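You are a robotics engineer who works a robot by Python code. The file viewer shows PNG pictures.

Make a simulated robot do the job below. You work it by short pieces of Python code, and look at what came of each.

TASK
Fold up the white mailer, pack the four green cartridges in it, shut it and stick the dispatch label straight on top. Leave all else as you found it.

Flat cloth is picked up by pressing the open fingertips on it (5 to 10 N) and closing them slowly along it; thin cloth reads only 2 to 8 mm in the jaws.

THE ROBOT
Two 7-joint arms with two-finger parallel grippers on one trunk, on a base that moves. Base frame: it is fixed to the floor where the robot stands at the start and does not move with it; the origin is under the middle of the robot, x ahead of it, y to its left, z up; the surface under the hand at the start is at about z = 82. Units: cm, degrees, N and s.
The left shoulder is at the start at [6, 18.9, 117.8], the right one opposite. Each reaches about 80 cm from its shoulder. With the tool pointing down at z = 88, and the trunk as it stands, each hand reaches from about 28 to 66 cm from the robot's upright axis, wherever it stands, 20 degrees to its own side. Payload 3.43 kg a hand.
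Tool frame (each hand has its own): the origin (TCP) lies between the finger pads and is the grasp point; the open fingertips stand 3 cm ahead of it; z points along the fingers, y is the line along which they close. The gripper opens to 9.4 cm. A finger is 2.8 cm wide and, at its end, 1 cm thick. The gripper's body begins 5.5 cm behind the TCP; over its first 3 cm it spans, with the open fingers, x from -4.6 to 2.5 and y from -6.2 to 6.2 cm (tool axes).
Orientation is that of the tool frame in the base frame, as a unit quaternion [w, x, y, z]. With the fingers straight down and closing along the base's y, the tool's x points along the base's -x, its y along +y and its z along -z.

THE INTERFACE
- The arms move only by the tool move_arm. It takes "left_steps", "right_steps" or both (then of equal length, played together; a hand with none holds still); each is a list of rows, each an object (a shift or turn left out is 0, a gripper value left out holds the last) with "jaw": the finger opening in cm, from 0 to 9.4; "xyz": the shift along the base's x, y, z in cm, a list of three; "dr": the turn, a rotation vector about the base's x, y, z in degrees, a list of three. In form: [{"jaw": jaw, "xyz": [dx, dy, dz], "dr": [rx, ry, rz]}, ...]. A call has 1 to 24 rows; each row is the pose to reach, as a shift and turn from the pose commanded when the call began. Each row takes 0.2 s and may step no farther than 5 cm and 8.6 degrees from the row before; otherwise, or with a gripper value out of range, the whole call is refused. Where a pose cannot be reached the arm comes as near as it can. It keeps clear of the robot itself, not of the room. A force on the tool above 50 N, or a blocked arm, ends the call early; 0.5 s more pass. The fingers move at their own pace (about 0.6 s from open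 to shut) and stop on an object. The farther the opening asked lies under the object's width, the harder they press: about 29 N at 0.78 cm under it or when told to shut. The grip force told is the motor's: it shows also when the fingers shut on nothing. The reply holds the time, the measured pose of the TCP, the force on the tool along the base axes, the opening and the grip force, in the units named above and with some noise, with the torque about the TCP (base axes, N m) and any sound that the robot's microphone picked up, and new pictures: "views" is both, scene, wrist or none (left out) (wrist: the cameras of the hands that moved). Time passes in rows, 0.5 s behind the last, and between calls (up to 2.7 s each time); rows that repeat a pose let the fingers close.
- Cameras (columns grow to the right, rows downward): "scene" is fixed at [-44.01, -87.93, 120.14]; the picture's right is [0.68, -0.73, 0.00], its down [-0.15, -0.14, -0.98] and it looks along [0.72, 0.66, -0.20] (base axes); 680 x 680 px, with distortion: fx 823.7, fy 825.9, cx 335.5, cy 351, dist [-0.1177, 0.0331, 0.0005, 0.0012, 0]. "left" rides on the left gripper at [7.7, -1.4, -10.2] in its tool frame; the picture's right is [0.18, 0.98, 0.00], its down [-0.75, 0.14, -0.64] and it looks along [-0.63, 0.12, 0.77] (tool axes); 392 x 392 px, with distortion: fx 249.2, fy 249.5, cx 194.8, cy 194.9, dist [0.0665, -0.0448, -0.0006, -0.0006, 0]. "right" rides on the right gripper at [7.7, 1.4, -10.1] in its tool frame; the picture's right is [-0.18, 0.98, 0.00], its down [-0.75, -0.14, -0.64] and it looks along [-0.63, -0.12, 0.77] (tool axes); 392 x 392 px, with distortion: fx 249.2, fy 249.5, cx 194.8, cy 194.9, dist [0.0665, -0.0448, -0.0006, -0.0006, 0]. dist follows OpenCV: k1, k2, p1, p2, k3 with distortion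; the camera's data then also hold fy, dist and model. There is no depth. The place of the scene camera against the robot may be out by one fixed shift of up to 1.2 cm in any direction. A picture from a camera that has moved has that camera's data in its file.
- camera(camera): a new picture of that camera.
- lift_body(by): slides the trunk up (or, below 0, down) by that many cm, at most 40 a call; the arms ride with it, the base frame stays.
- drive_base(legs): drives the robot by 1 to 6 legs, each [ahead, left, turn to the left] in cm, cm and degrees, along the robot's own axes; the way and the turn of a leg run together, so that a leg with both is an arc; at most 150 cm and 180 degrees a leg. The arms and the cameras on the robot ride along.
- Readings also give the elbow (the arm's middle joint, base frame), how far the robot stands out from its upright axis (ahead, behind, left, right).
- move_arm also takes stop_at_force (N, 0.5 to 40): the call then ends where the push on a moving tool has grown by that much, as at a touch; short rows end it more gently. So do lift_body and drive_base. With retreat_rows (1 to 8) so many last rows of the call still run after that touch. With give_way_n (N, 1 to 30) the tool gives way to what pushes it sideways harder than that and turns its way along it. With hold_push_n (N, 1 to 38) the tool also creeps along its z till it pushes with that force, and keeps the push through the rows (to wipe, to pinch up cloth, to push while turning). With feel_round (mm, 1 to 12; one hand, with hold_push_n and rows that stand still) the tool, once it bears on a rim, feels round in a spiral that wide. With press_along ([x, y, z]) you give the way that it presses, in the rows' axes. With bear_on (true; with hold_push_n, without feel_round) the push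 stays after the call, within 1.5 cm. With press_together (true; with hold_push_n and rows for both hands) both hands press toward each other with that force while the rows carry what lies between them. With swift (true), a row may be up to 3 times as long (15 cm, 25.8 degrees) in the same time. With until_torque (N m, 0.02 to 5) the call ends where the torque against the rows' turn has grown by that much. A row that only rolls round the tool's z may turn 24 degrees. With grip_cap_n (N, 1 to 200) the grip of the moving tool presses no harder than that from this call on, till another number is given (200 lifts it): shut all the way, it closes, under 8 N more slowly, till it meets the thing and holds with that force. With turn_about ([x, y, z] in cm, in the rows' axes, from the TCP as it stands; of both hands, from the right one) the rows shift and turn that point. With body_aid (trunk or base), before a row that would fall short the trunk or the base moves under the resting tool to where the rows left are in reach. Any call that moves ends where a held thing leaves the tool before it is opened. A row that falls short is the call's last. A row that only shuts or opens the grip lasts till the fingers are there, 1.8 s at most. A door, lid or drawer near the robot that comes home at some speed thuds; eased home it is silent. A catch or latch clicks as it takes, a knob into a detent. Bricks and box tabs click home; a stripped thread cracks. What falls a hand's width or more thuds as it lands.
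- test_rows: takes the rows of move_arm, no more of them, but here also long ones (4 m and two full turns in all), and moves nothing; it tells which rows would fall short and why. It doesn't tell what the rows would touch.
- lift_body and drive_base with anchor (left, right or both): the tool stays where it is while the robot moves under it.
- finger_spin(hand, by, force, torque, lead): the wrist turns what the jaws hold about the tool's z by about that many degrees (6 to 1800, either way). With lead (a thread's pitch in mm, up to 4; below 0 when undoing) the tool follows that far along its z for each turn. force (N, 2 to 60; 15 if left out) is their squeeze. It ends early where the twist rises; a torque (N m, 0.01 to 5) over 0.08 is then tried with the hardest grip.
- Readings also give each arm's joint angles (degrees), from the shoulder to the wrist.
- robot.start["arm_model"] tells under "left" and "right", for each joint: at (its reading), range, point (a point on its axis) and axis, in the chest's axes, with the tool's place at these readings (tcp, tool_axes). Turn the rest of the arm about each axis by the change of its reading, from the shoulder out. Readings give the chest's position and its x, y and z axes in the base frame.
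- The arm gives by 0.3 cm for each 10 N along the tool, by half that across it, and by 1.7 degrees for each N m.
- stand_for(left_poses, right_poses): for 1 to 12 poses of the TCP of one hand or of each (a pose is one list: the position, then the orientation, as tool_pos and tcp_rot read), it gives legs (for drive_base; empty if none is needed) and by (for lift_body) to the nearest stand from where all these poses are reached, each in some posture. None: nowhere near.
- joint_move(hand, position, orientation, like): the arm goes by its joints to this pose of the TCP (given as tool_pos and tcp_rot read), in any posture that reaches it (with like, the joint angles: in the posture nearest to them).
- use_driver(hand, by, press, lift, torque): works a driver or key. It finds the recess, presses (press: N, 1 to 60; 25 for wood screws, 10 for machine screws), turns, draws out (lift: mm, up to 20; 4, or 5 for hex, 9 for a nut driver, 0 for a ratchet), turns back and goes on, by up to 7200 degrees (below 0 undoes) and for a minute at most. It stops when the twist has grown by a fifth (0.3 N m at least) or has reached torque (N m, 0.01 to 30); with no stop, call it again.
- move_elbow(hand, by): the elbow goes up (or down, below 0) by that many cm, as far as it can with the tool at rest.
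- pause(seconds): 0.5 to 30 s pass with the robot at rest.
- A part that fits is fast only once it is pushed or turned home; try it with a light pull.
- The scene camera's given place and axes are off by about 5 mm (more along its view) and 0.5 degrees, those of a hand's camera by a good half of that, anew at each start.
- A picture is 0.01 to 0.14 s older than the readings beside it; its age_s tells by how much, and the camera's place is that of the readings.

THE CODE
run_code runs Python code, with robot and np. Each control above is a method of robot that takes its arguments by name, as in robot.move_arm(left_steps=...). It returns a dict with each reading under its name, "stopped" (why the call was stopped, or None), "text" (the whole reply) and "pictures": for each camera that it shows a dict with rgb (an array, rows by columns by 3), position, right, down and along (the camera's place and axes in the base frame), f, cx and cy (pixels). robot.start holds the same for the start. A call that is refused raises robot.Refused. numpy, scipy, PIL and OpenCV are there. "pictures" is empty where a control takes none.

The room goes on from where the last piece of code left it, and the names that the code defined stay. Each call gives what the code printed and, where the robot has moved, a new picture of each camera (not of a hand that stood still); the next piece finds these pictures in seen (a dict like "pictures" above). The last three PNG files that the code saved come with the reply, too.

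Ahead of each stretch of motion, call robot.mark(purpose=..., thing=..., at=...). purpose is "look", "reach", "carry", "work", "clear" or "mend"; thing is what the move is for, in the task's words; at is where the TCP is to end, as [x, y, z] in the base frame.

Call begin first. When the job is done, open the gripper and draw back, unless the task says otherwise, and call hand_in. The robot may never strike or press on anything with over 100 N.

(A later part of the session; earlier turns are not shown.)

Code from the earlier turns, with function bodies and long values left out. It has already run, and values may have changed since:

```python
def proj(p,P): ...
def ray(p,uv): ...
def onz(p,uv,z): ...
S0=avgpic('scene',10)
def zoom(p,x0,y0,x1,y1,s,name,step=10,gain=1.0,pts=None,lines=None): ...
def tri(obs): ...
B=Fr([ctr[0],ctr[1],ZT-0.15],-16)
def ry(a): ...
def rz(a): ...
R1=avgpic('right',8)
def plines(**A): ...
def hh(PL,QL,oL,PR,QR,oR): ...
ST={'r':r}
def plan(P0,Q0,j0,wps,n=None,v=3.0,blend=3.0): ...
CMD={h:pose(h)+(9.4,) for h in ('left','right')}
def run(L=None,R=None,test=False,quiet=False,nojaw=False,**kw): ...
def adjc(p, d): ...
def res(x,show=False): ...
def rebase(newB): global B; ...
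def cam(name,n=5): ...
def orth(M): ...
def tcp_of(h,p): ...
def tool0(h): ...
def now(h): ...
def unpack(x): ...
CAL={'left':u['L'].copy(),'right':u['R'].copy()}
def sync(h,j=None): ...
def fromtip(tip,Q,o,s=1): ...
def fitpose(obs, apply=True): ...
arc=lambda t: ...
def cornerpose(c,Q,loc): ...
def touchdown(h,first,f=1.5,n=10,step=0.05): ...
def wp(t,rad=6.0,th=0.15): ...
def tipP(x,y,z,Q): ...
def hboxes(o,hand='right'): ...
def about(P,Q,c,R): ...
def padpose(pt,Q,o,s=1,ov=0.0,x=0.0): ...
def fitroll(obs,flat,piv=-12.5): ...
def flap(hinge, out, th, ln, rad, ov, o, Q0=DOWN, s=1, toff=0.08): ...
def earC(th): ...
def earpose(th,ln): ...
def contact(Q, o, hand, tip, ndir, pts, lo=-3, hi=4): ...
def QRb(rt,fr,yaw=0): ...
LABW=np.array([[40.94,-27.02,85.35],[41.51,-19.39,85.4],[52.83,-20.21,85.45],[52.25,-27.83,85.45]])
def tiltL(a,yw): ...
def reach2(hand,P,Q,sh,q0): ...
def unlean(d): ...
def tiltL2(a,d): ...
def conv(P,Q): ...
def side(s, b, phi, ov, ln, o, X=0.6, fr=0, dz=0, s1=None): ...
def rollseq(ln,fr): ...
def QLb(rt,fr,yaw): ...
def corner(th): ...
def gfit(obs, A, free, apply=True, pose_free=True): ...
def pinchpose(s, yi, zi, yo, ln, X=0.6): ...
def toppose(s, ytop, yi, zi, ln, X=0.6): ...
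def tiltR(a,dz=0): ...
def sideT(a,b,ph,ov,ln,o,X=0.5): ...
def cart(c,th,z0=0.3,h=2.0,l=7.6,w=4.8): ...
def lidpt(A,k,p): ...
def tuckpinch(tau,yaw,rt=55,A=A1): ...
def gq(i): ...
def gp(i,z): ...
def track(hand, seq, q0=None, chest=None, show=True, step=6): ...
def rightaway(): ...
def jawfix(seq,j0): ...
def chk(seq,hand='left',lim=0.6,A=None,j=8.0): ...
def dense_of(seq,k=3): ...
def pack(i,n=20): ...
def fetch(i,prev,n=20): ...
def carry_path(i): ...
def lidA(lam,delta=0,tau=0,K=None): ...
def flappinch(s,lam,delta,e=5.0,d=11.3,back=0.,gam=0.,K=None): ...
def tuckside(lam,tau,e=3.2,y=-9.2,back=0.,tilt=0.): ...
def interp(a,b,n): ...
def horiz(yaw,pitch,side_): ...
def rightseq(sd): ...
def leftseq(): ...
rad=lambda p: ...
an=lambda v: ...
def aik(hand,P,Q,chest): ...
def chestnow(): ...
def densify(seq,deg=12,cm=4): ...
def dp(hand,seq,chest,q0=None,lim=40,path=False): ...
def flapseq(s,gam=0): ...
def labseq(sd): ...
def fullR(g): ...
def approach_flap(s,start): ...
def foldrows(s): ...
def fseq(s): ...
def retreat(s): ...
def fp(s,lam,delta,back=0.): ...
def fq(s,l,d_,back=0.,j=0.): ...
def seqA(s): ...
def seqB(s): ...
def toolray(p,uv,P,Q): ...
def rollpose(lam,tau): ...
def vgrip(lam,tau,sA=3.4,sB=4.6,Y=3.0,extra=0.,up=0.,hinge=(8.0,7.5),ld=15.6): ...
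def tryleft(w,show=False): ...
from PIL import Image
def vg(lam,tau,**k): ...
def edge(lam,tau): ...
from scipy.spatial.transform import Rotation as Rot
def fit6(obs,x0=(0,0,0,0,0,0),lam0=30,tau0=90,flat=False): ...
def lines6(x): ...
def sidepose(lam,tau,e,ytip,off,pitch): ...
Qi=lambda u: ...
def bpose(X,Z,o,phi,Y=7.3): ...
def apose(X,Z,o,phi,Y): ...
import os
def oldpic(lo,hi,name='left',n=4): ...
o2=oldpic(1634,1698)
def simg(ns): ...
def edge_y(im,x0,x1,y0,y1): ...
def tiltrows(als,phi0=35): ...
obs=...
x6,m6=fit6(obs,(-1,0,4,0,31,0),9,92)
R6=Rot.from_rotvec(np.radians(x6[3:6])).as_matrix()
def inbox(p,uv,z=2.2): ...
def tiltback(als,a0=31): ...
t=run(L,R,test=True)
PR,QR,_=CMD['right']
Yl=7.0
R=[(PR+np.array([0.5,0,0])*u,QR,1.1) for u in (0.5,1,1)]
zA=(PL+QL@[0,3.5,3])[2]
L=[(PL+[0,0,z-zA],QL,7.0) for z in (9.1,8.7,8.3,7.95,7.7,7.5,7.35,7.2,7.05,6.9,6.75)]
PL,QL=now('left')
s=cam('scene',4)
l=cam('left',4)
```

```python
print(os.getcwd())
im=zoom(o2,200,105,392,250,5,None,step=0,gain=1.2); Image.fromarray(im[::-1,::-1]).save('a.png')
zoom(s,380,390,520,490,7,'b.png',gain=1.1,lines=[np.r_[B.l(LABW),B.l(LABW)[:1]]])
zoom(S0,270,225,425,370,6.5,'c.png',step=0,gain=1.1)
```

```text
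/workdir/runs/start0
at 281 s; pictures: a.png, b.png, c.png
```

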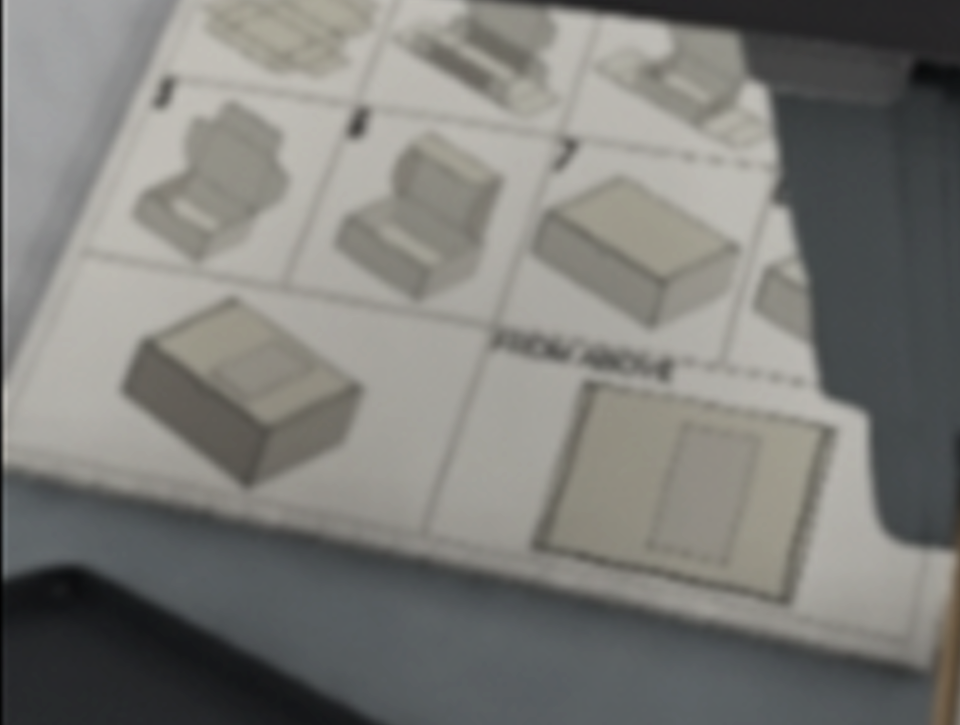

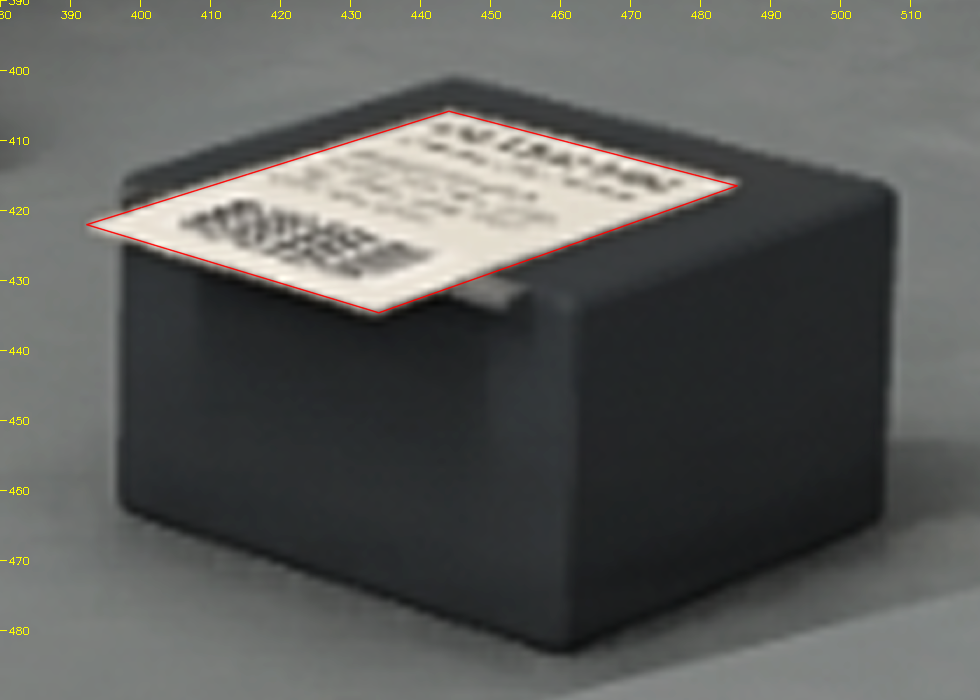

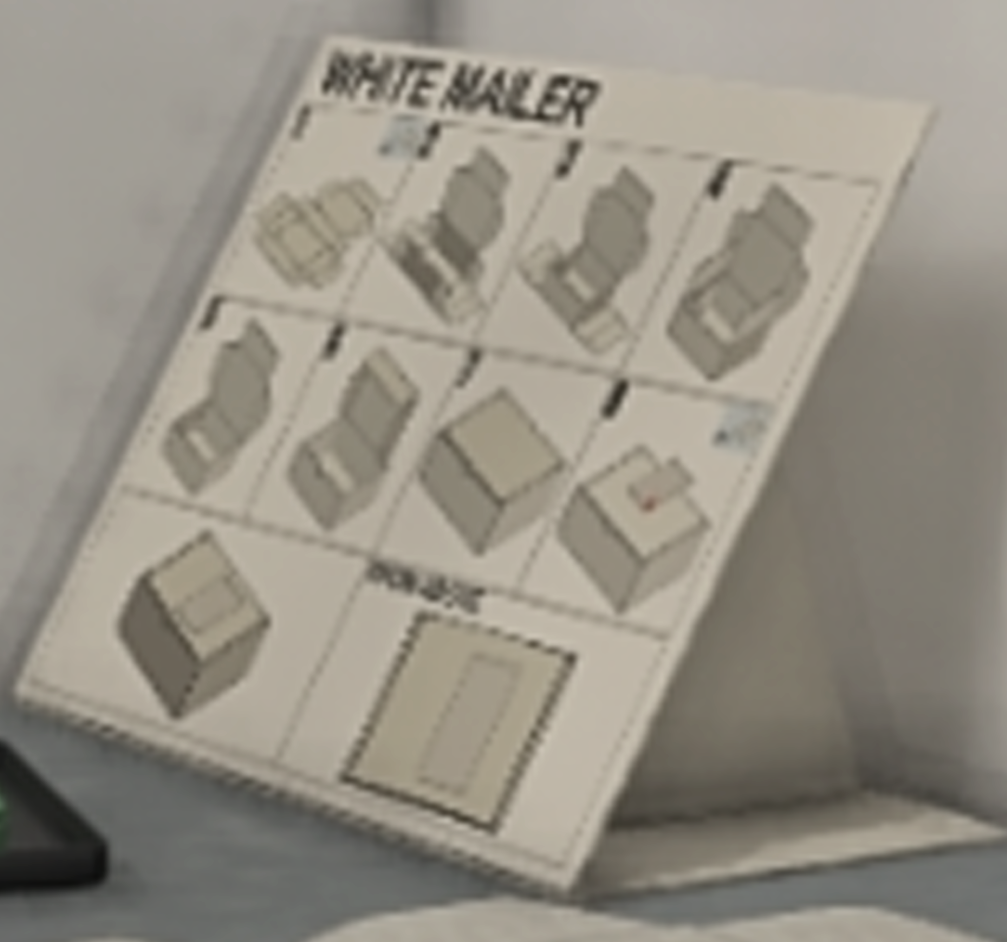

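```python
LB=B.l(LABW); ln0=(LB[0]+LB[1])/2; ld=(LB[2]+LB[3])/2-ln0; ld[2]=0; ld/=np.linalg.norm(ld); lyaw=np.degrees(np.arctan2(ld[1],ld[0])); print(LB.round(2),ln0,lyaw)
print('bar',(onz(s,(444.5,431.3),7.35)[0]-ln0)@ld,'block front',(onz(s,(462,482.7),0)[0]-ln0)@ld,(onz(s,(397,463),0)[0]-ln0)@ld)
print('side table corner',onz(s,(373,514),0),'main front edge',onz(s,(100,357),0),onz(s,(365,545),0))
sync('right',1.1); sync('left',7.0); PR,QR,_=CMD['right']; PL,QL,_=CMD['left']; ch=chestnow()
qR=np.array(ST['r']['right_joint angles']); qL=np.array(ST['r']['left_joint angles'])
Qp=horiz(lyaw,3,-1); Ppre=tipP(*(ln0-1.6*ld),Qp)
qs=interp((PR,QR),(PR,Qp),20); Qi=lambda u:qs[int(round(u*20))-1][1]
wR=[(tipP(10.3,4.6,10.5,Qi(0.05)),Qi(0.05),1.1),(tipP(5,-16,15,Qi(0.5)),Qi(0.5),2.0),(tipP(-4,-35,12,Qi(0.9)),Qi(0.9),2.8),(Ppre-1.2*ld+[0,0,0.8],Qp,2.8),(Ppre,Qp,2.8)]
R=jawfix(plan(PR,QR,1.1,wR,n=21),1.1)
def lpress(X,Y,Z,phi=22):
    # closed fingers; (X,Y,Z) is the lowest edge of the tips
    p,q,_=bpose(0,0,0.,phi,0); return np.array([X,Y,Z])-q@[0,-0.9,3.],q,0.
Wt=lpress(3.5,-2.0,15.5)
wL=[(PL+[-0.3,0,2.5],QL,7.0),(PL+[1,-0.5,7],QL,5.0),(Wt[0]+[-3,3,0],Wt[1],1.0),(Wt[0],Wt[1],0.)]
L=jawfix(plan(PL,QL,7.0,wL,n=21),7.0)
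A_=lidA(0,90,90)
print('right');chk(dense_of(R),'right',0.9,A_); print('left');chk(dense_of(L),'left',0.9,A_)
print('hand-hand',[round(hh(a[0],a[1],a[2],b[0],b[1],b[2]),0) for a,b in zip(L,R)])
Qd=horiz(0,12,-1); Pd=tipP(-4.05,-2,9.4,Qd); Pg=tipP(*(ln0+1.6*ld),Qp)
rest_=densify([(Ppre,Qp),(Pg,Qp),(Pg-2*ld+[0,0,4],Qp),(Pd+[0,0,2],Qd),(Pd,Qd),(Pd-Qd@[0,0,5.],Qd)],cm=6)
m,q=dp('right',[(p,q) for p,q,_ in R]+rest_,ch,q0=qR,path=True); print(m,q[len(R)-1].round(),q[-3].round())
print([a[2] for a in R]); print([a[2] for a in L])
t=run(L,R,test=True)
```

```text
[[ -0.38 -45.14   7.32]
 [ -2.44 -37.77   7.37]
 [  8.48 -34.69   7.42]
 [ 10.53 -42.06   7.42]] [ -1.41 -41.46   7.34] 15.769815002418934
bar 2.0263067719986045 block front 3.7694238332712096 3.145363570657099
side table corner [[-12.22 -49.4    0.  ]] main front edge [[-23.9   57.65   0.  ]] [[-17.41 -56.58   0.  ]]
right
[9.8 6.4 6.9] ['tip-K 0.3', 'fin-K 0.7', 'tip-lid 0.3', 'fin-lid 0.7']
[9.8 6.  7.5] ['tip-K 0.4', 'tip-lid 0.4']
[10.   5.7  8.2] ['tip-K 0.6', 'tip-lid 0.6']
[10.   5.3  8.8] ['tip-K 0.8', 'tip-lid 0.8']
left
[-6.4  7.1  6.1] ['tip-lid 0.3']
[-6.4  7.1  6.3] ['tip-lid 0.6']
[-6.5  7.1  6.6] ['tip-lid 0.9']
[-6.3  7.   9. ] ['tip-F 0.7']
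[-6.2  6.9  9.4] ['tip-F 0.8']
hand-hand [np.float64(9.0), np.float64(10.0), np.float64(10.0), np.float64(9.0), np.float64(8.0), np.float64(9.0), np.float64(10.0), np.float64(11.0), np.float64(13.0), np.float64(16.0), np.float64(18.0), np.float64(20.0), np.float64(22.0), np.float64(24.0), np.float64(26.0), np.float64(28.0), np.float64(31.0), np.float64(33.0), np.float64(35.0), np.float64(35.0), np.float64(35.0)]
14.900716970647363 [ 62.  72.  47.  56. -75. -85. -84.] [-44.  42.  69.  77.  46. -83. -84.]
[1.1, 1.1, 1.1, 1.1, 1.1, np.float64(1.5265217391304349), np.float64(1.5265217391304349), np.float64(1.5265217391304349), np.float64(1.8943478260869564), np.float64(1.8943478260869564), np.float64(1.8943478260869564), np.float64(2.255399061032864), np.float64(2.255399061032864), np.float64(2.255399061032864), np.float64(2.8), np.float64(2.8), np.float64(2.8), np.float64(2.8), np.float64(2.8), np.float64(2.8), np.float64(2.8)]
[7.0, 7.0, 7.0, np.float64(6.625), np.float64(6.166666666666667), np.float64(5.666666666666667), np.float64(5.208333333333333), np.float64(4.711340206185567), np.float64(4.257731958762887), np.float64(3.7628865979381443), np.float64(3.3092783505154637), np.float64(2.814432989690722), np.float64(2.3608247422680413), np.float64(1.865979381443299), np.float64(1.4123711340206184), np.float64(0.9534883720930233), np.float64(0.9534883720930233), np.float64(0.41860465116279066), np.float64(0.41860465116279066), np.float64(0.0), np.float64(0.0)]
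left hand would fall short: row 14, 15, 16, 17, 18, 19, 20, 21 (row 14: the arm can't take that pose from this posture; short by 0.4 cm and 0.0 degrees; the last pose is in reach with the trunk moved by 10.0 cm; with body_aid the robot looks for a place from which the rows are in reach)
at 281 s; pictures: scene
```

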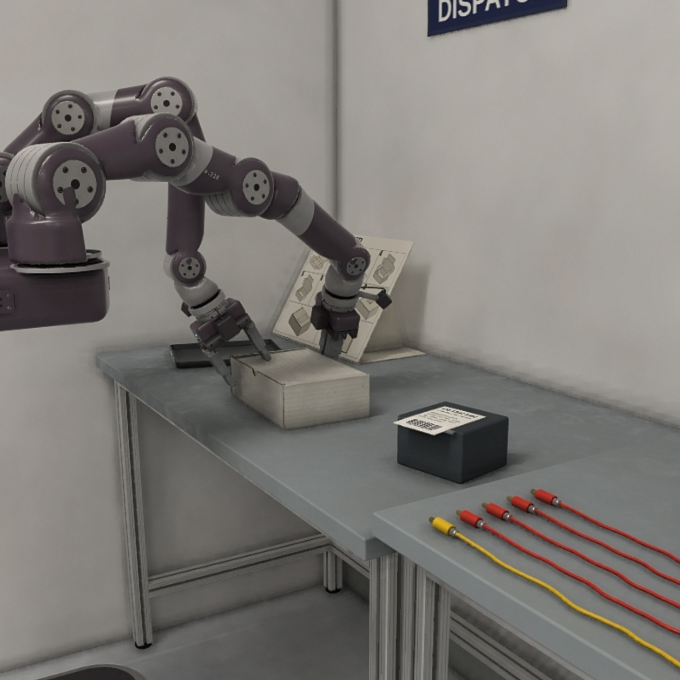

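```python
def lpress(X,Y,Z,phi=30,az=180):
    q=rz(az-180)@bpose(0,0,0.,phi,0)[1]; return np.array([X,Y,Z])-q@[0,-0.9,3.],q,0.
for az in (180,160,140,120):
  for phi in (20,26,32,38):
    W_=lpress(3.5,-2,14.5,phi,az); seq=densify([(PL,QL),(PL+[0,0,6],QL),W_[:2]]+[lpress(x,-2,7.55,phi,az)[:2] for x in (4.5,0,-4.5)])
    m,q=dp('left',seq,ch,q0=qL,lim=25,path=True)
    print(az,phi,'%.0f'%m,None if q is None else q[:,5].round()[[0,len(q)//2,-4,-1]],'hh %.1f %.1f'%tuple(hh(*lpress(x,-2,7.55,phi,az),Pd,Qd,0.8) for x in (4,1)),'wait %.1f'%hh(*W_,Pd+[0,0,2],Qd,0.))
```

```text
180 20 -99 [88. 94. 76. 89.] hh 2.9 1.7 wait 6.8
180 26 -99 [11. 36. 38. 40.] hh 1.9 0.7 wait 5.7
180 32 20 [-32. -15. -17. -26.] hh 0.9 -0.3 wait 4.6
180 38 20 [-28. -19. -24. -33.] hh -0.1 -0.5 wait 3.3
160 20 -99 [11. 40. 32. 38.] hh 2.2 1.5 wait 5.8
160 26 -99 [12. 32. 10.  4.] hh 1.2 0.5 wait 4.8
160 32 20 [-34.  -6. -14. -26.] hh 0.1 -0.4 wait 3.8
160 38 20 [-30. -16. -24. -36.] hh -0.2 -0.7 wait 2.6
140 20 20 [-28.  22.  15.   9.] hh 2.2 1.5 wait 5.8
140 26 -99 [80. 94. 88. 93.] hh 1.3 0.7 wait 5.0
140 32 -99 [16. 34. 21. 25.] hh 0.8 0.4 wait 4.1
140 38 -99 [14. 23. 19. 13.] hh 1.1 0.0 wait 3.1
120 20 -99 [43. 76. 73. 88.] hh 4.2 2.6 wait 6.5
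120 26 -99 [78. 93. 74. 73.] hh 3.8 2.3 wait 6.4
120 32 -99 [49. 71. 56. 50.] hh 3.4 2.1 wait 6.0
120 38 20 [-32. -23. -28. -33.] hh 3.2 2.0 wait 5.8
at 281 s; pictures: none, as the robot has not moved
```

```python
Wt=lpress(4.5,-2.0,14.5,34)
wL=[(PL+[-0.5,0,2.5],QL,7.0),(PL+[0.5,-0.5,7],QL,5.5),(Wt[0]+[-3,3,0],Wt[1],1.0),(Wt[0],Wt[1],0.)]
L=jawfix(plan(PL,QL,7.0,wL,n=21),7.0)
chk(dense_of(L),'left',0.9,A_)
print('hand-hand',[int(hh(a[0],a[1],a[2],b[0],b[1],b[2])) for a,b in zip(L,R)])
t=run(L,R,test=True)
t=run(L[::2]+[lpress(x,-2,7.55,34) for x in (4.5,2,0,-2,-4.5)],test=True)
```

```text
[-6.4  7.1  6.1] ['tip-lid 0.3']
[-6.5  7.1  6.3] ['tip-lid 0.6']
[-6.6  7.1  6.6] ['tip-lid 0.9']
hand-hand [9, 10, 9, 9, 8, 8, 9, 11, 13, 15, 17, 19, 21, 23, 25, 28, 30, 32, 34, 34, 34]
every row is in reach
left hand would fall short: row 10, 11 (row 10: the arm would meet the other arm; short by 1.5 cm and 0.0 degrees; another posture of the arm reaches the last pose; with body_aid the robot looks for a place from which the rows are in reach)
at 281 s; pictures: scene
```

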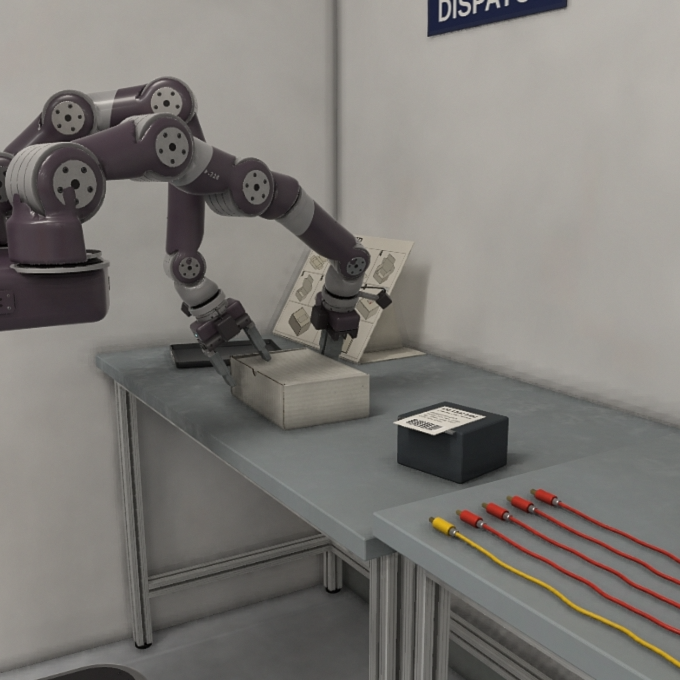

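```python
zoom(s,340,420,680,640,2.9,'a.png',step=20,gain=1.2)
r0=robot.start['pictures']['right']; zoom(r0,0,0,392,392,2.2,'b.png',step=20); zoom(R1,0,0,392,392,2.2,'c.png',step=20)
print(r0['position'],R1['position'],B.a)
Pg=tipP(*(ln0+1.6*ld),Qp)
for P_ in (Ppre,Pg): print([B.w(P_+Qp@np.array(v)).round(1) for v in ((10.5,3.4,-13.2),(10.5,3.4,-9),(4.5,4.5,-25))])
for z in (0,2,4,6): print(z,B.w(onz(s,(373,514),z)[0]).round(1),B.w(onz(s,(600,452),z)[0]).round(1))
print('main',B.w(onz(s,(100,357),0)[0]).round(1),B.w(onz(s,(365,545),0)[0]).round(1))
```

```text
[ 23.79 -42.46 110.34] [ 32.06 -16.3  110.33] -19.88961673078673
[array([ 22.6, -32.4,  82.8]), array([ 26.7, -32.7,  82.6]), array([ 11.2, -25.6,  82.3])]
[array([ 25.8, -32.6,  82.8]), array([ 29.9, -32.9,  82.6]), array([ 14.4, -25.8,  82.3])]
0 [ 28.4 -27.   78. ] [ 68.9 -38.2  78. ]
2 [ 24.9 -29.9  80. ] [ 63.5 -40.6  80. ]
4 [ 21.4 -32.9  82. ] [ 58. -43.  82.]
6 [ 17.8 -35.8  84. ] [ 52.6 -45.4  84. ]
main [53.8 77.6 78. ] [ 21. -32.  78.]
at 281 s; pictures: a.png, b.png, c.png
```

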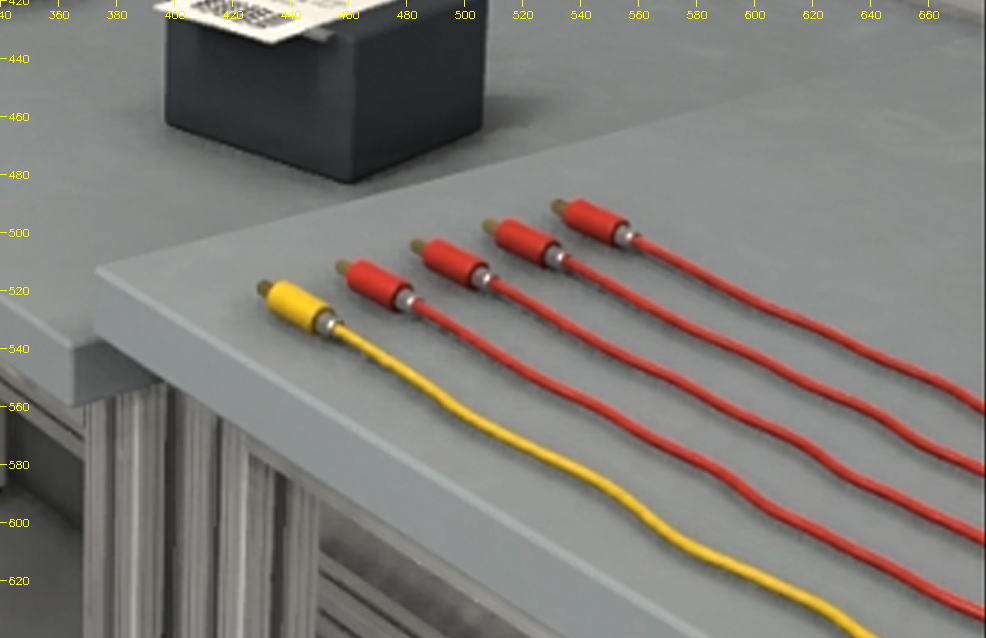

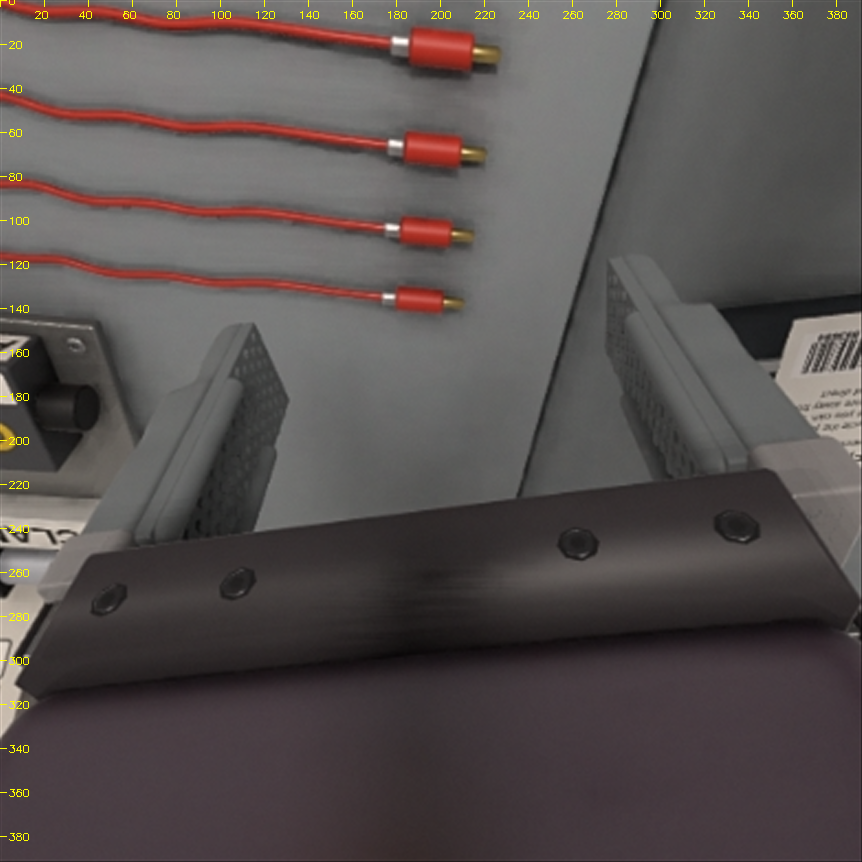

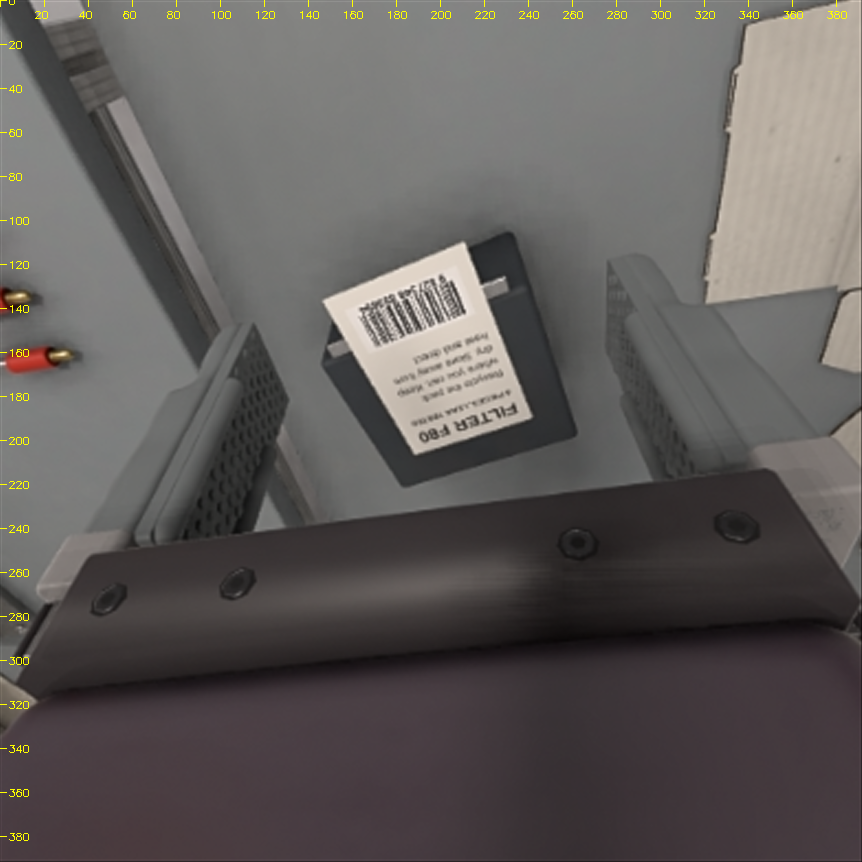

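```python
Qp=horiz(lyaw,7,-1); Ppre=tipP(*(ln0-1.5*ld+[0,0,0.2]),Qp)
qs=interp((PR,QR),(PR,Qp),20); Qi=lambda u:qs[int(round(u*20))-1][1]
wR=[(tipP(10.4,4.6,10.5,Qi(0.05)),Qi(0.05),1.1),(tipP(5,-16,15,Qi(0.5)),Qi(0.5),2.0),(tipP(-4,-35,12,Qi(0.9)),Qi(0.9),2.8),(Ppre-1.0*ld+[0,0.5,1.0],Qp,2.8),(Ppre,Qp,2.8)]
R=jawfix(plan(PR,QR,1.1,wR,n=21),1.1)
print('camera corner',[B.w(p+q@np.array([10.5,3.4,-13.2])).round(1).tolist() for p,q,_ in R[-6:]])
print('lowest body',[round(min((p+q@np.array([a,6.2,-5.5]))[2] for a in (-4.6,2.5)),1) for p,q,_ in R[-8:]])
print('tip vs label',[(round((p+3*q[:,2]-ln0)@ld,1),round((p+3*q[:,2])[2],1)) for p,q,_ in R[-8:]])
t=run(L,R,test=True)
if 'every row' in t['text']:
    robot.mark(purpose="reach",thing="dispatch label",at=B.w(Ppre+3.1*ld).tolist())
    r=run(L,R)
    s=cam('scene',4); l=cam('left',4); rr=cam('right',4)
    zoom(rr,100,0,300,230,4,'a.png',gain=1.3,lines=[np.r_[LB,LB[:1]]])
    zoom(l,0,0,392,260,2.5,'b.png',step=20,gain=1.2,lines=plines(**A_))
```

```text
camera corner [[27.2, -26.7, 91.9], [24.7, -28.1, 90.0], [23.2, -29.8, 87.8], [22.2, -31.3, 85.7], [22.2, -32.2, 84.6], [22.5, -32.4, 84.2]]
lowest body [np.float64(9.8), np.float64(8.9), np.float64(8.0), np.float64(6.8), np.float64(5.3), np.float64(3.8), np.float64(2.8), np.float64(2.4)]
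tip vs label [(np.float64(4.9), np.float64(13.2)), (np.float64(2.8), np.float64(12.8)), (np.float64(0.8), np.float64(12.3)), (np.float64(-0.7), np.float64(11.5)), (np.float64(-1.6), np.float64(10.2)), (np.float64(-2.0), np.float64(8.9)), (np.float64(-1.9), np.float64(8.0)), (np.float64(-1.5), np.float64(7.5))]
every row is in reach
t=285.3 stopped=None
 left P=[ 3.57 -2.29 17.35] z=[ 0.54  0.01 -0.84] y=[0.84 0.01 0.54] F=[ 0.31 -0.85 -0.3 ] T=[ 0.02 -0.    0.02] open=0.01 grip=13.8
 right P=[ -5.79 -42.78   7.85] z=[ 0.96  0.27 -0.12] y=[-0.12 -0.03 -0.99] F=[ 0.82  0.08 -0.3 ] T=[-0.    0.01 -0.03] open=2.81 grip=0.1
 left joints allow a turn about the tool's z of: [20.0, -360.0] | right joints allow a turn about the tool's z of: [260.0, -100.0] | stops so far: 1, the hardest at 72 N
at 285 s; pictures: scene, right, left, a.png, b.png
```

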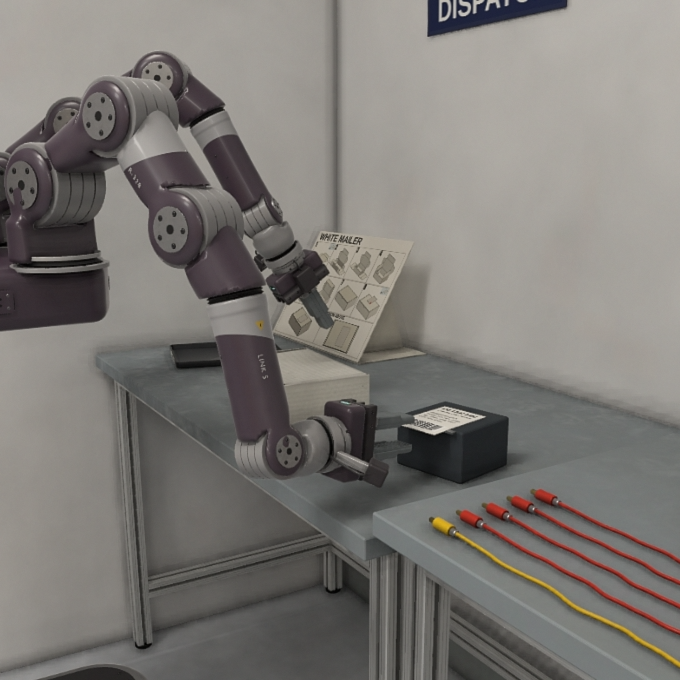

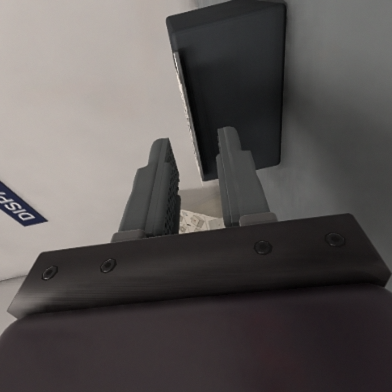

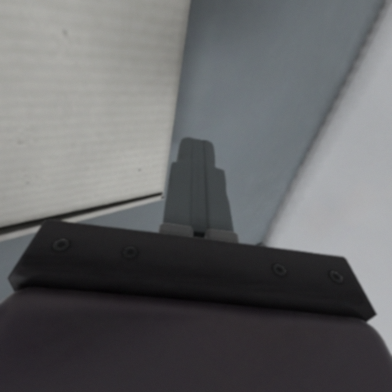

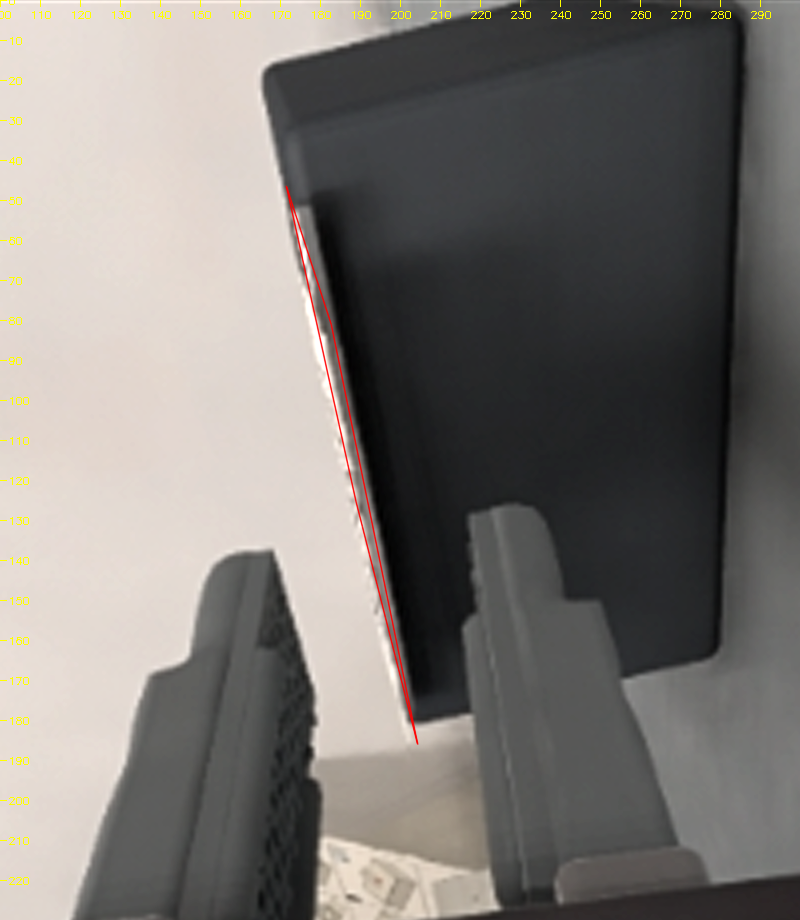

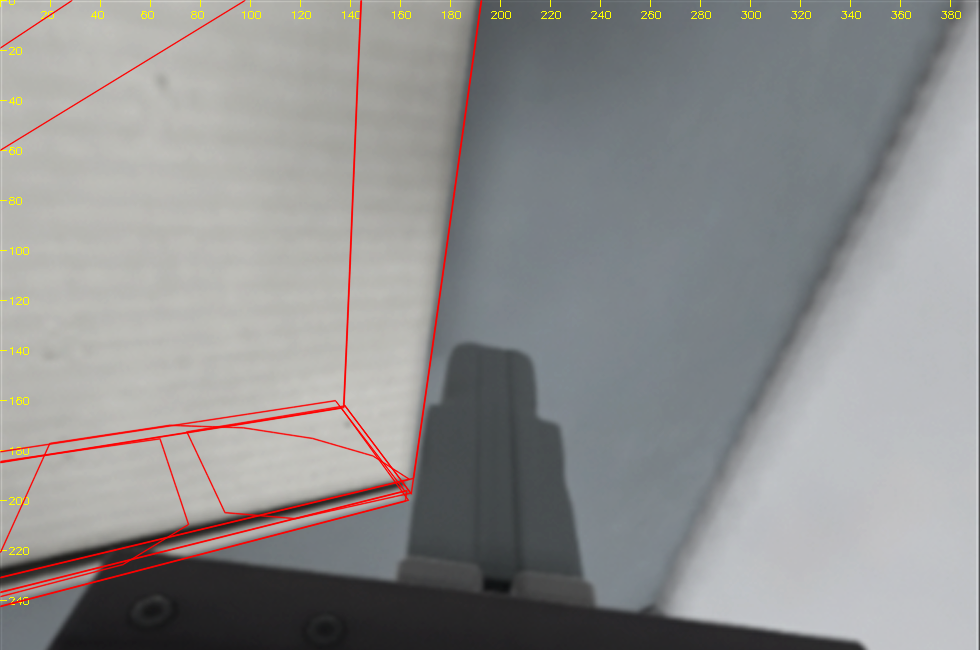

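```python
R1b=B.cam(adjc(R1,CAL['right']))
for uv in ((148.7,157.3),(229.5,125.5),(147,136.5),(211,110)): p=onz(R1b,uv,7.35)[0]; print(uv,p.round(2),round((p-ln0)@ld,2))
print(tri([(rr,(177,51.5)),(s,(452,434))])[0],(tri([(rr,(177,51.5)),(s,(452,434))])[0]-ln0)@ld)
sync('right',2.8); PR,QR,_=CMD['right']; tip=PR+3*QR[:,2]; nl=np.array([-ld[1],ld[0],0]); print((tip-ln0)@ld,(tip-ln0)@nl,tip[2])
```

```text
(148.7, 157.3) [  2.18 -45.49   7.35] 2.36
(229.5, 125.5) [ -0.56 -35.95   7.35] 2.31
(147, 136.5) [ -0.43 -45.02   7.35] -0.02
(211, 110) [ -2.48 -37.77   7.35] -0.02
[  2.23 -45.53   7.17] 2.404264197961305
-1.5869930866540087 -0.04367736101205486 7.386904262909027
at 285 s; pictures: none, as the robot has not moved
```

```python
Pg=tipP(*(ln0+1.7*ld+[0,0,0.05]),Qp)
R=[(PR+(Pg-PR)*u,Qp,j) for u,j in ((0.15,2.8),(0.45,2.4),(0.75,1.9),(0.95,1.4),(1,1.0),(1,0.))]
run(R=R,test=True)
r=run(R=R,grip_cap_n=20)
s=cam('scene',4); rr=cam('right',4)
zoom(s,330,380,520,500,5,'a.png',gain=1.1,lines=[np.r_[LB,LB[:1]]])
zoom(rr,100,0,300,230,4,'b.png',gain=1.3)
PR,QR=now('right'); tip=PR+3*QR[:,2]; print((tip-ln0)@ld,(tip-ln0)@nl,tip[2])
```

```text
every row is in reach
t=287.2 stopped=None
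 left P=[ 3.48 -2.15 17.41] z=[ 0.54  0.01 -0.84] y=[0.84 0.01 0.54] F=[-0.17 -0.7   0.3 ] T=[0.01 0.01 0.02] open=0.01 grip=13.5
 right P=[ -2.52 -42.     8.14] z=[ 0.96  0.27 -0.11] y=[-0.11 -0.03 -0.99] F=[-1.14  1.39  8.6 ] T=[ 0.07 -0.48  0.12] open=0.02 grip=21.9
 right joints allow a turn about the tool's z of: [260.0, -110.0] | stops so far: 1, the hardest at 72 N
1.6719112198834207 -0.02121726774948793 7.719104024890767
at 287 s; pictures: scene, right, a.png, b.png
```

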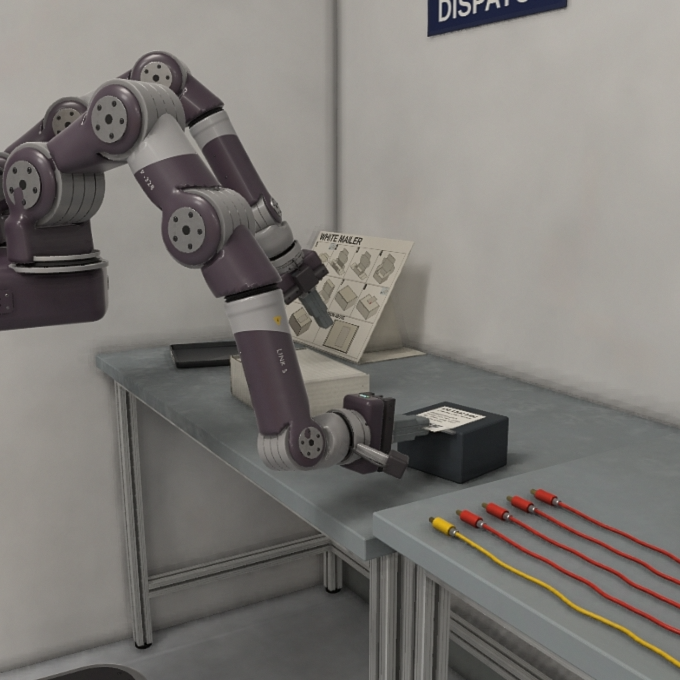

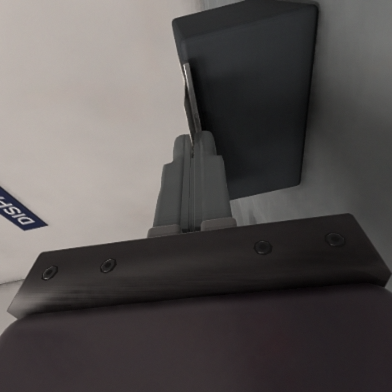

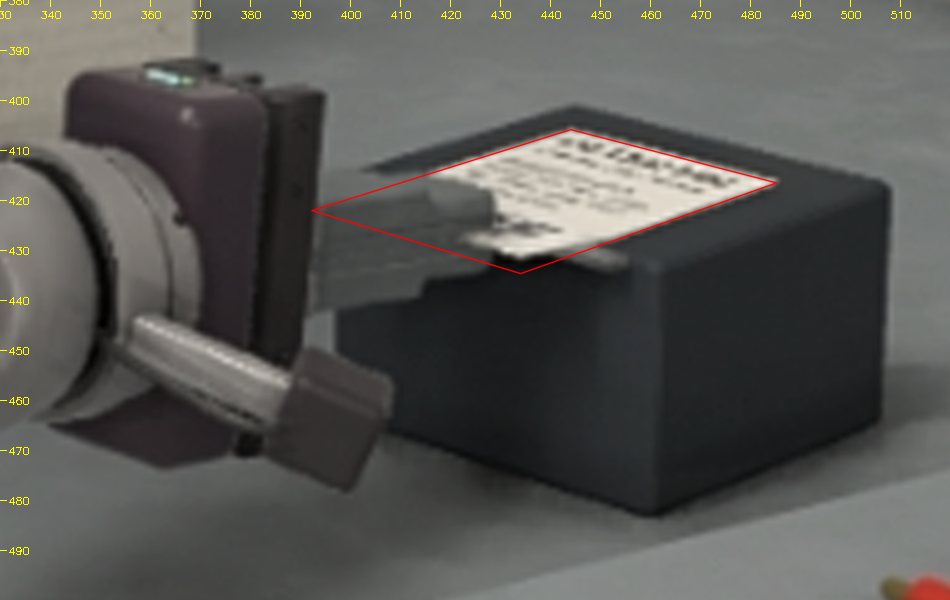

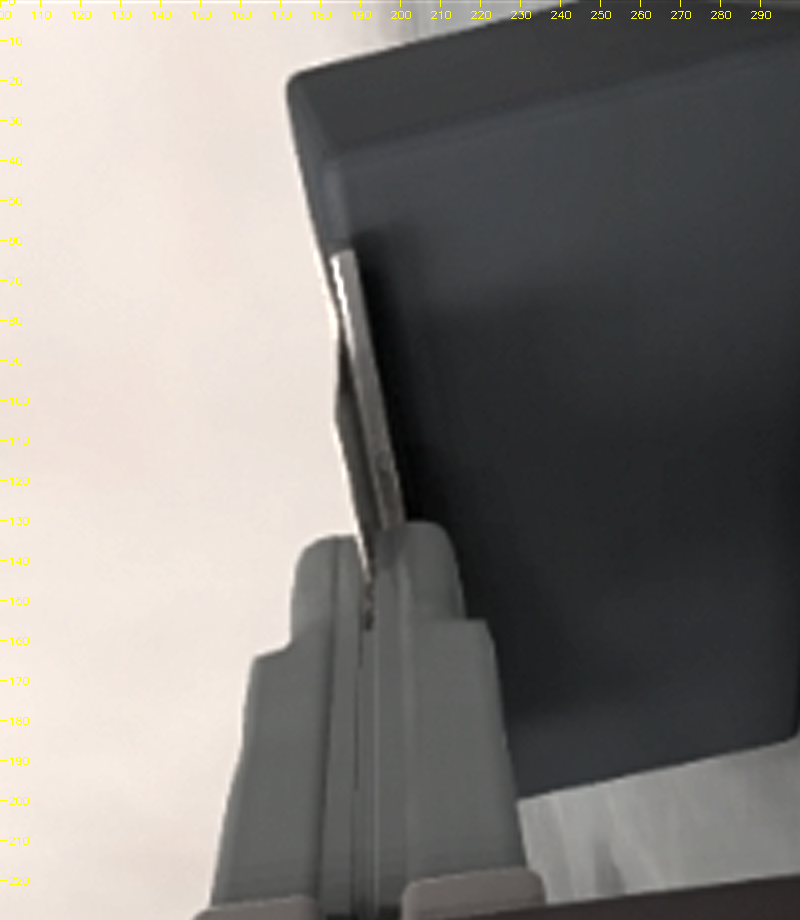

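```python
P0,Q0,_=CMD['right']
R=[(P0+np.array([0,0,dz])-db*ld,Q0,0.) for dz,db in ((0.4,0),(1.0,0.05),(1.8,0.2),(2.7,0.5),(3.6,0.9),(4.4,1.4),(5.0,1.9),(5.3,2.2))]
robot.mark(purpose="carry",thing="dispatch label onto the white mailer's lid",at=B.w(Pd).tolist())
r=run(R=R)
s=cam('scene',4); rr=cam('right',4)
zoom(s,330,350,520,500,5,'a.png',gain=1.1)
zoom(rr,100,0,300,230,4,'b.png',gain=1.3)
```

```text
t=289.7 stopped=None
 left P=[ 3.67 -2.31 17.44] z=[ 0.54  0.01 -0.84] y=[0.84 0.01 0.54] F=[1.28 0.57 0.1 ] T=[0.02 0.01 0.03] open=0.01 grip=13.7
 right P=[ -4.75 -42.46  13.11] z=[ 0.95  0.27 -0.12] y=[-0.12 -0.03 -0.99] F=[ 0.21  0.29 -0.5 ] T=[-0.02  0.02 -0.04] open=0.02 grip=21.9
 right joints allow a turn about the tool's z of: [260.0, -100.0] | stops so far: 1, the hardest at 72 N
at 290 s; pictures: scene, right, a.png, b.png
```

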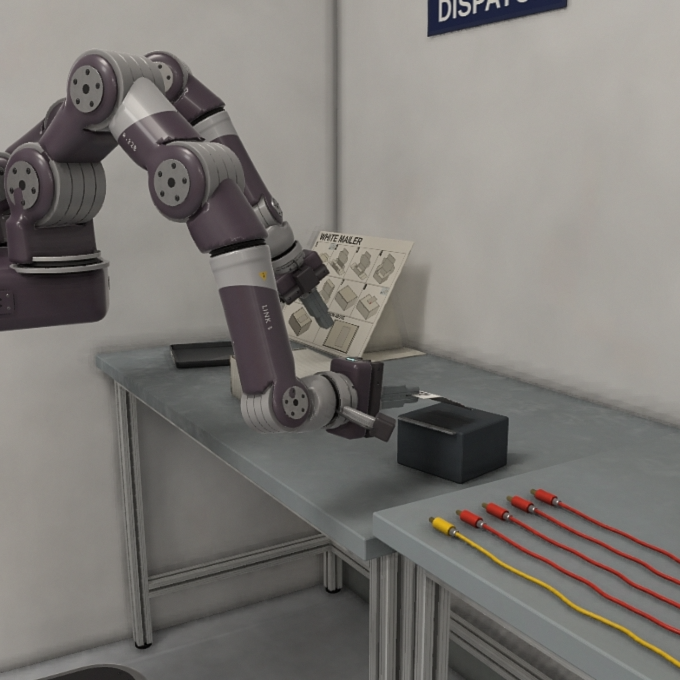

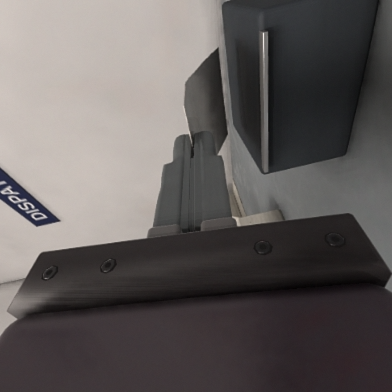

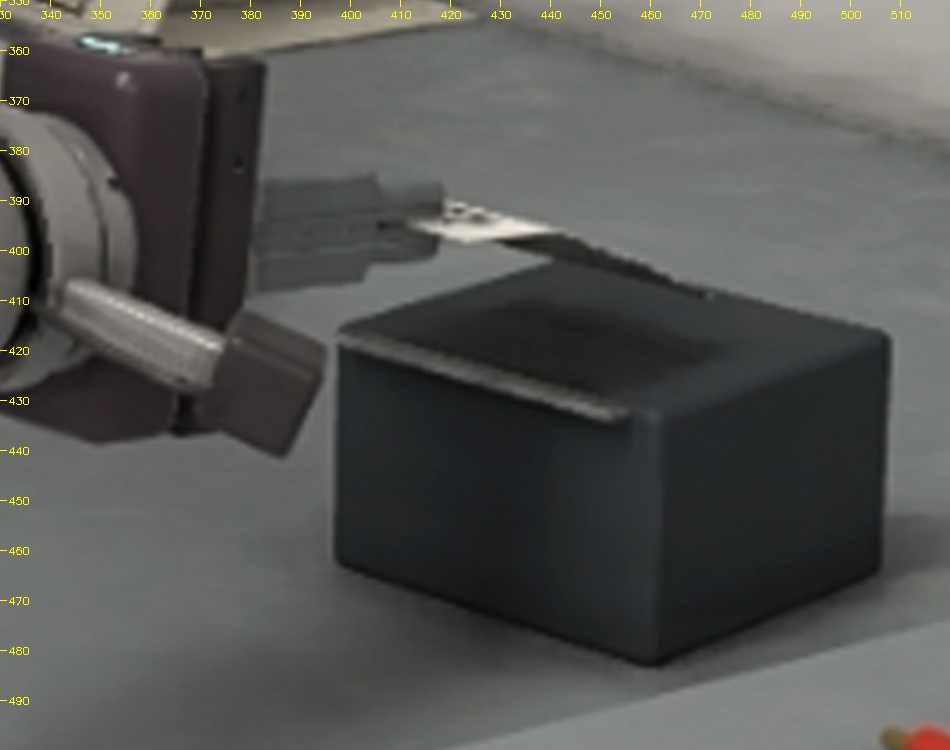

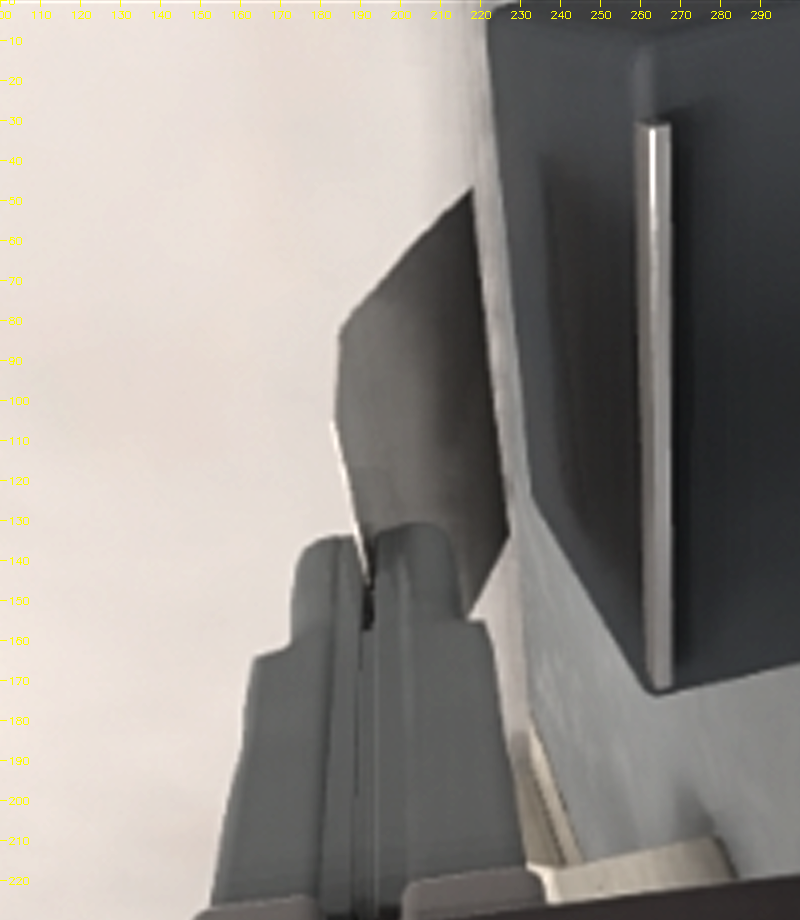

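```python
PR,QR=now('right')
def intool(p,uv,x):
    c=QR.T@(p['position']-PR); d=QR.T@ray(p,uv)[0]; return c+d*(x-c[0])/d[0]
for nm,uv,x in (('nearR',(183.3,105),3.8),('j1',(185,82),3.8),('j2',(203,60),3.8),('farR',(218,46.5),3.8),('farL',(227,133),-3.8)):
    v=intool(rr,uv,x); print(nm,v.round(2),(PR+QR@v).round(2),proj(s,PR+QR@v).round(1))
v=tri([(rr,(218,46.5)),(s,(472,409))]); print(v,QR.T@(v[0]-PR))
v=tri([(rr,(183.3,105)),(s,(423.3,398.5))]); print(v,QR.T@(v[0]-PR))
l=cam('left',4); zoom(l,0,0,250,260,3.5,'a.png',step=10,gain=1.2)
zoom(s,220,335,385,440,5.5,'b.png',gain=1.2,lines=plines(**A_))
```

```text
nearR [3.8  0.05 0.85] [ -2.89 -45.82  12.91] [[421.9 397.9]]
j1 [3.8  0.03 4.24] [  0.35 -44.9   12.52] [[438.5 396. ]]
j2 [3.8  1.14 8.25] [  4.04 -43.85  10.92] [[456.2 402. ]]
farR [ 3.8   2.36 11.31] [  6.82 -43.06   9.33] [[468.9 408.9]]
farL [-3.8   2.32 12.31] [  5.72 -35.47   9.29] [[431.9 397.4]]
(array([  7.66, -42.65,   9.14]), [np.float64(0.04016565637515049), np.float64(0.040165656375143605)]) [ 3.64  2.44 12.25]
(array([ -2.66, -45.71,  12.85]), [np.float64(0.08211893537791694), np.float64(0.08211893537791358)]) [3.76 0.09 1.11]
at 290 s; pictures: a.png, b.png
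```

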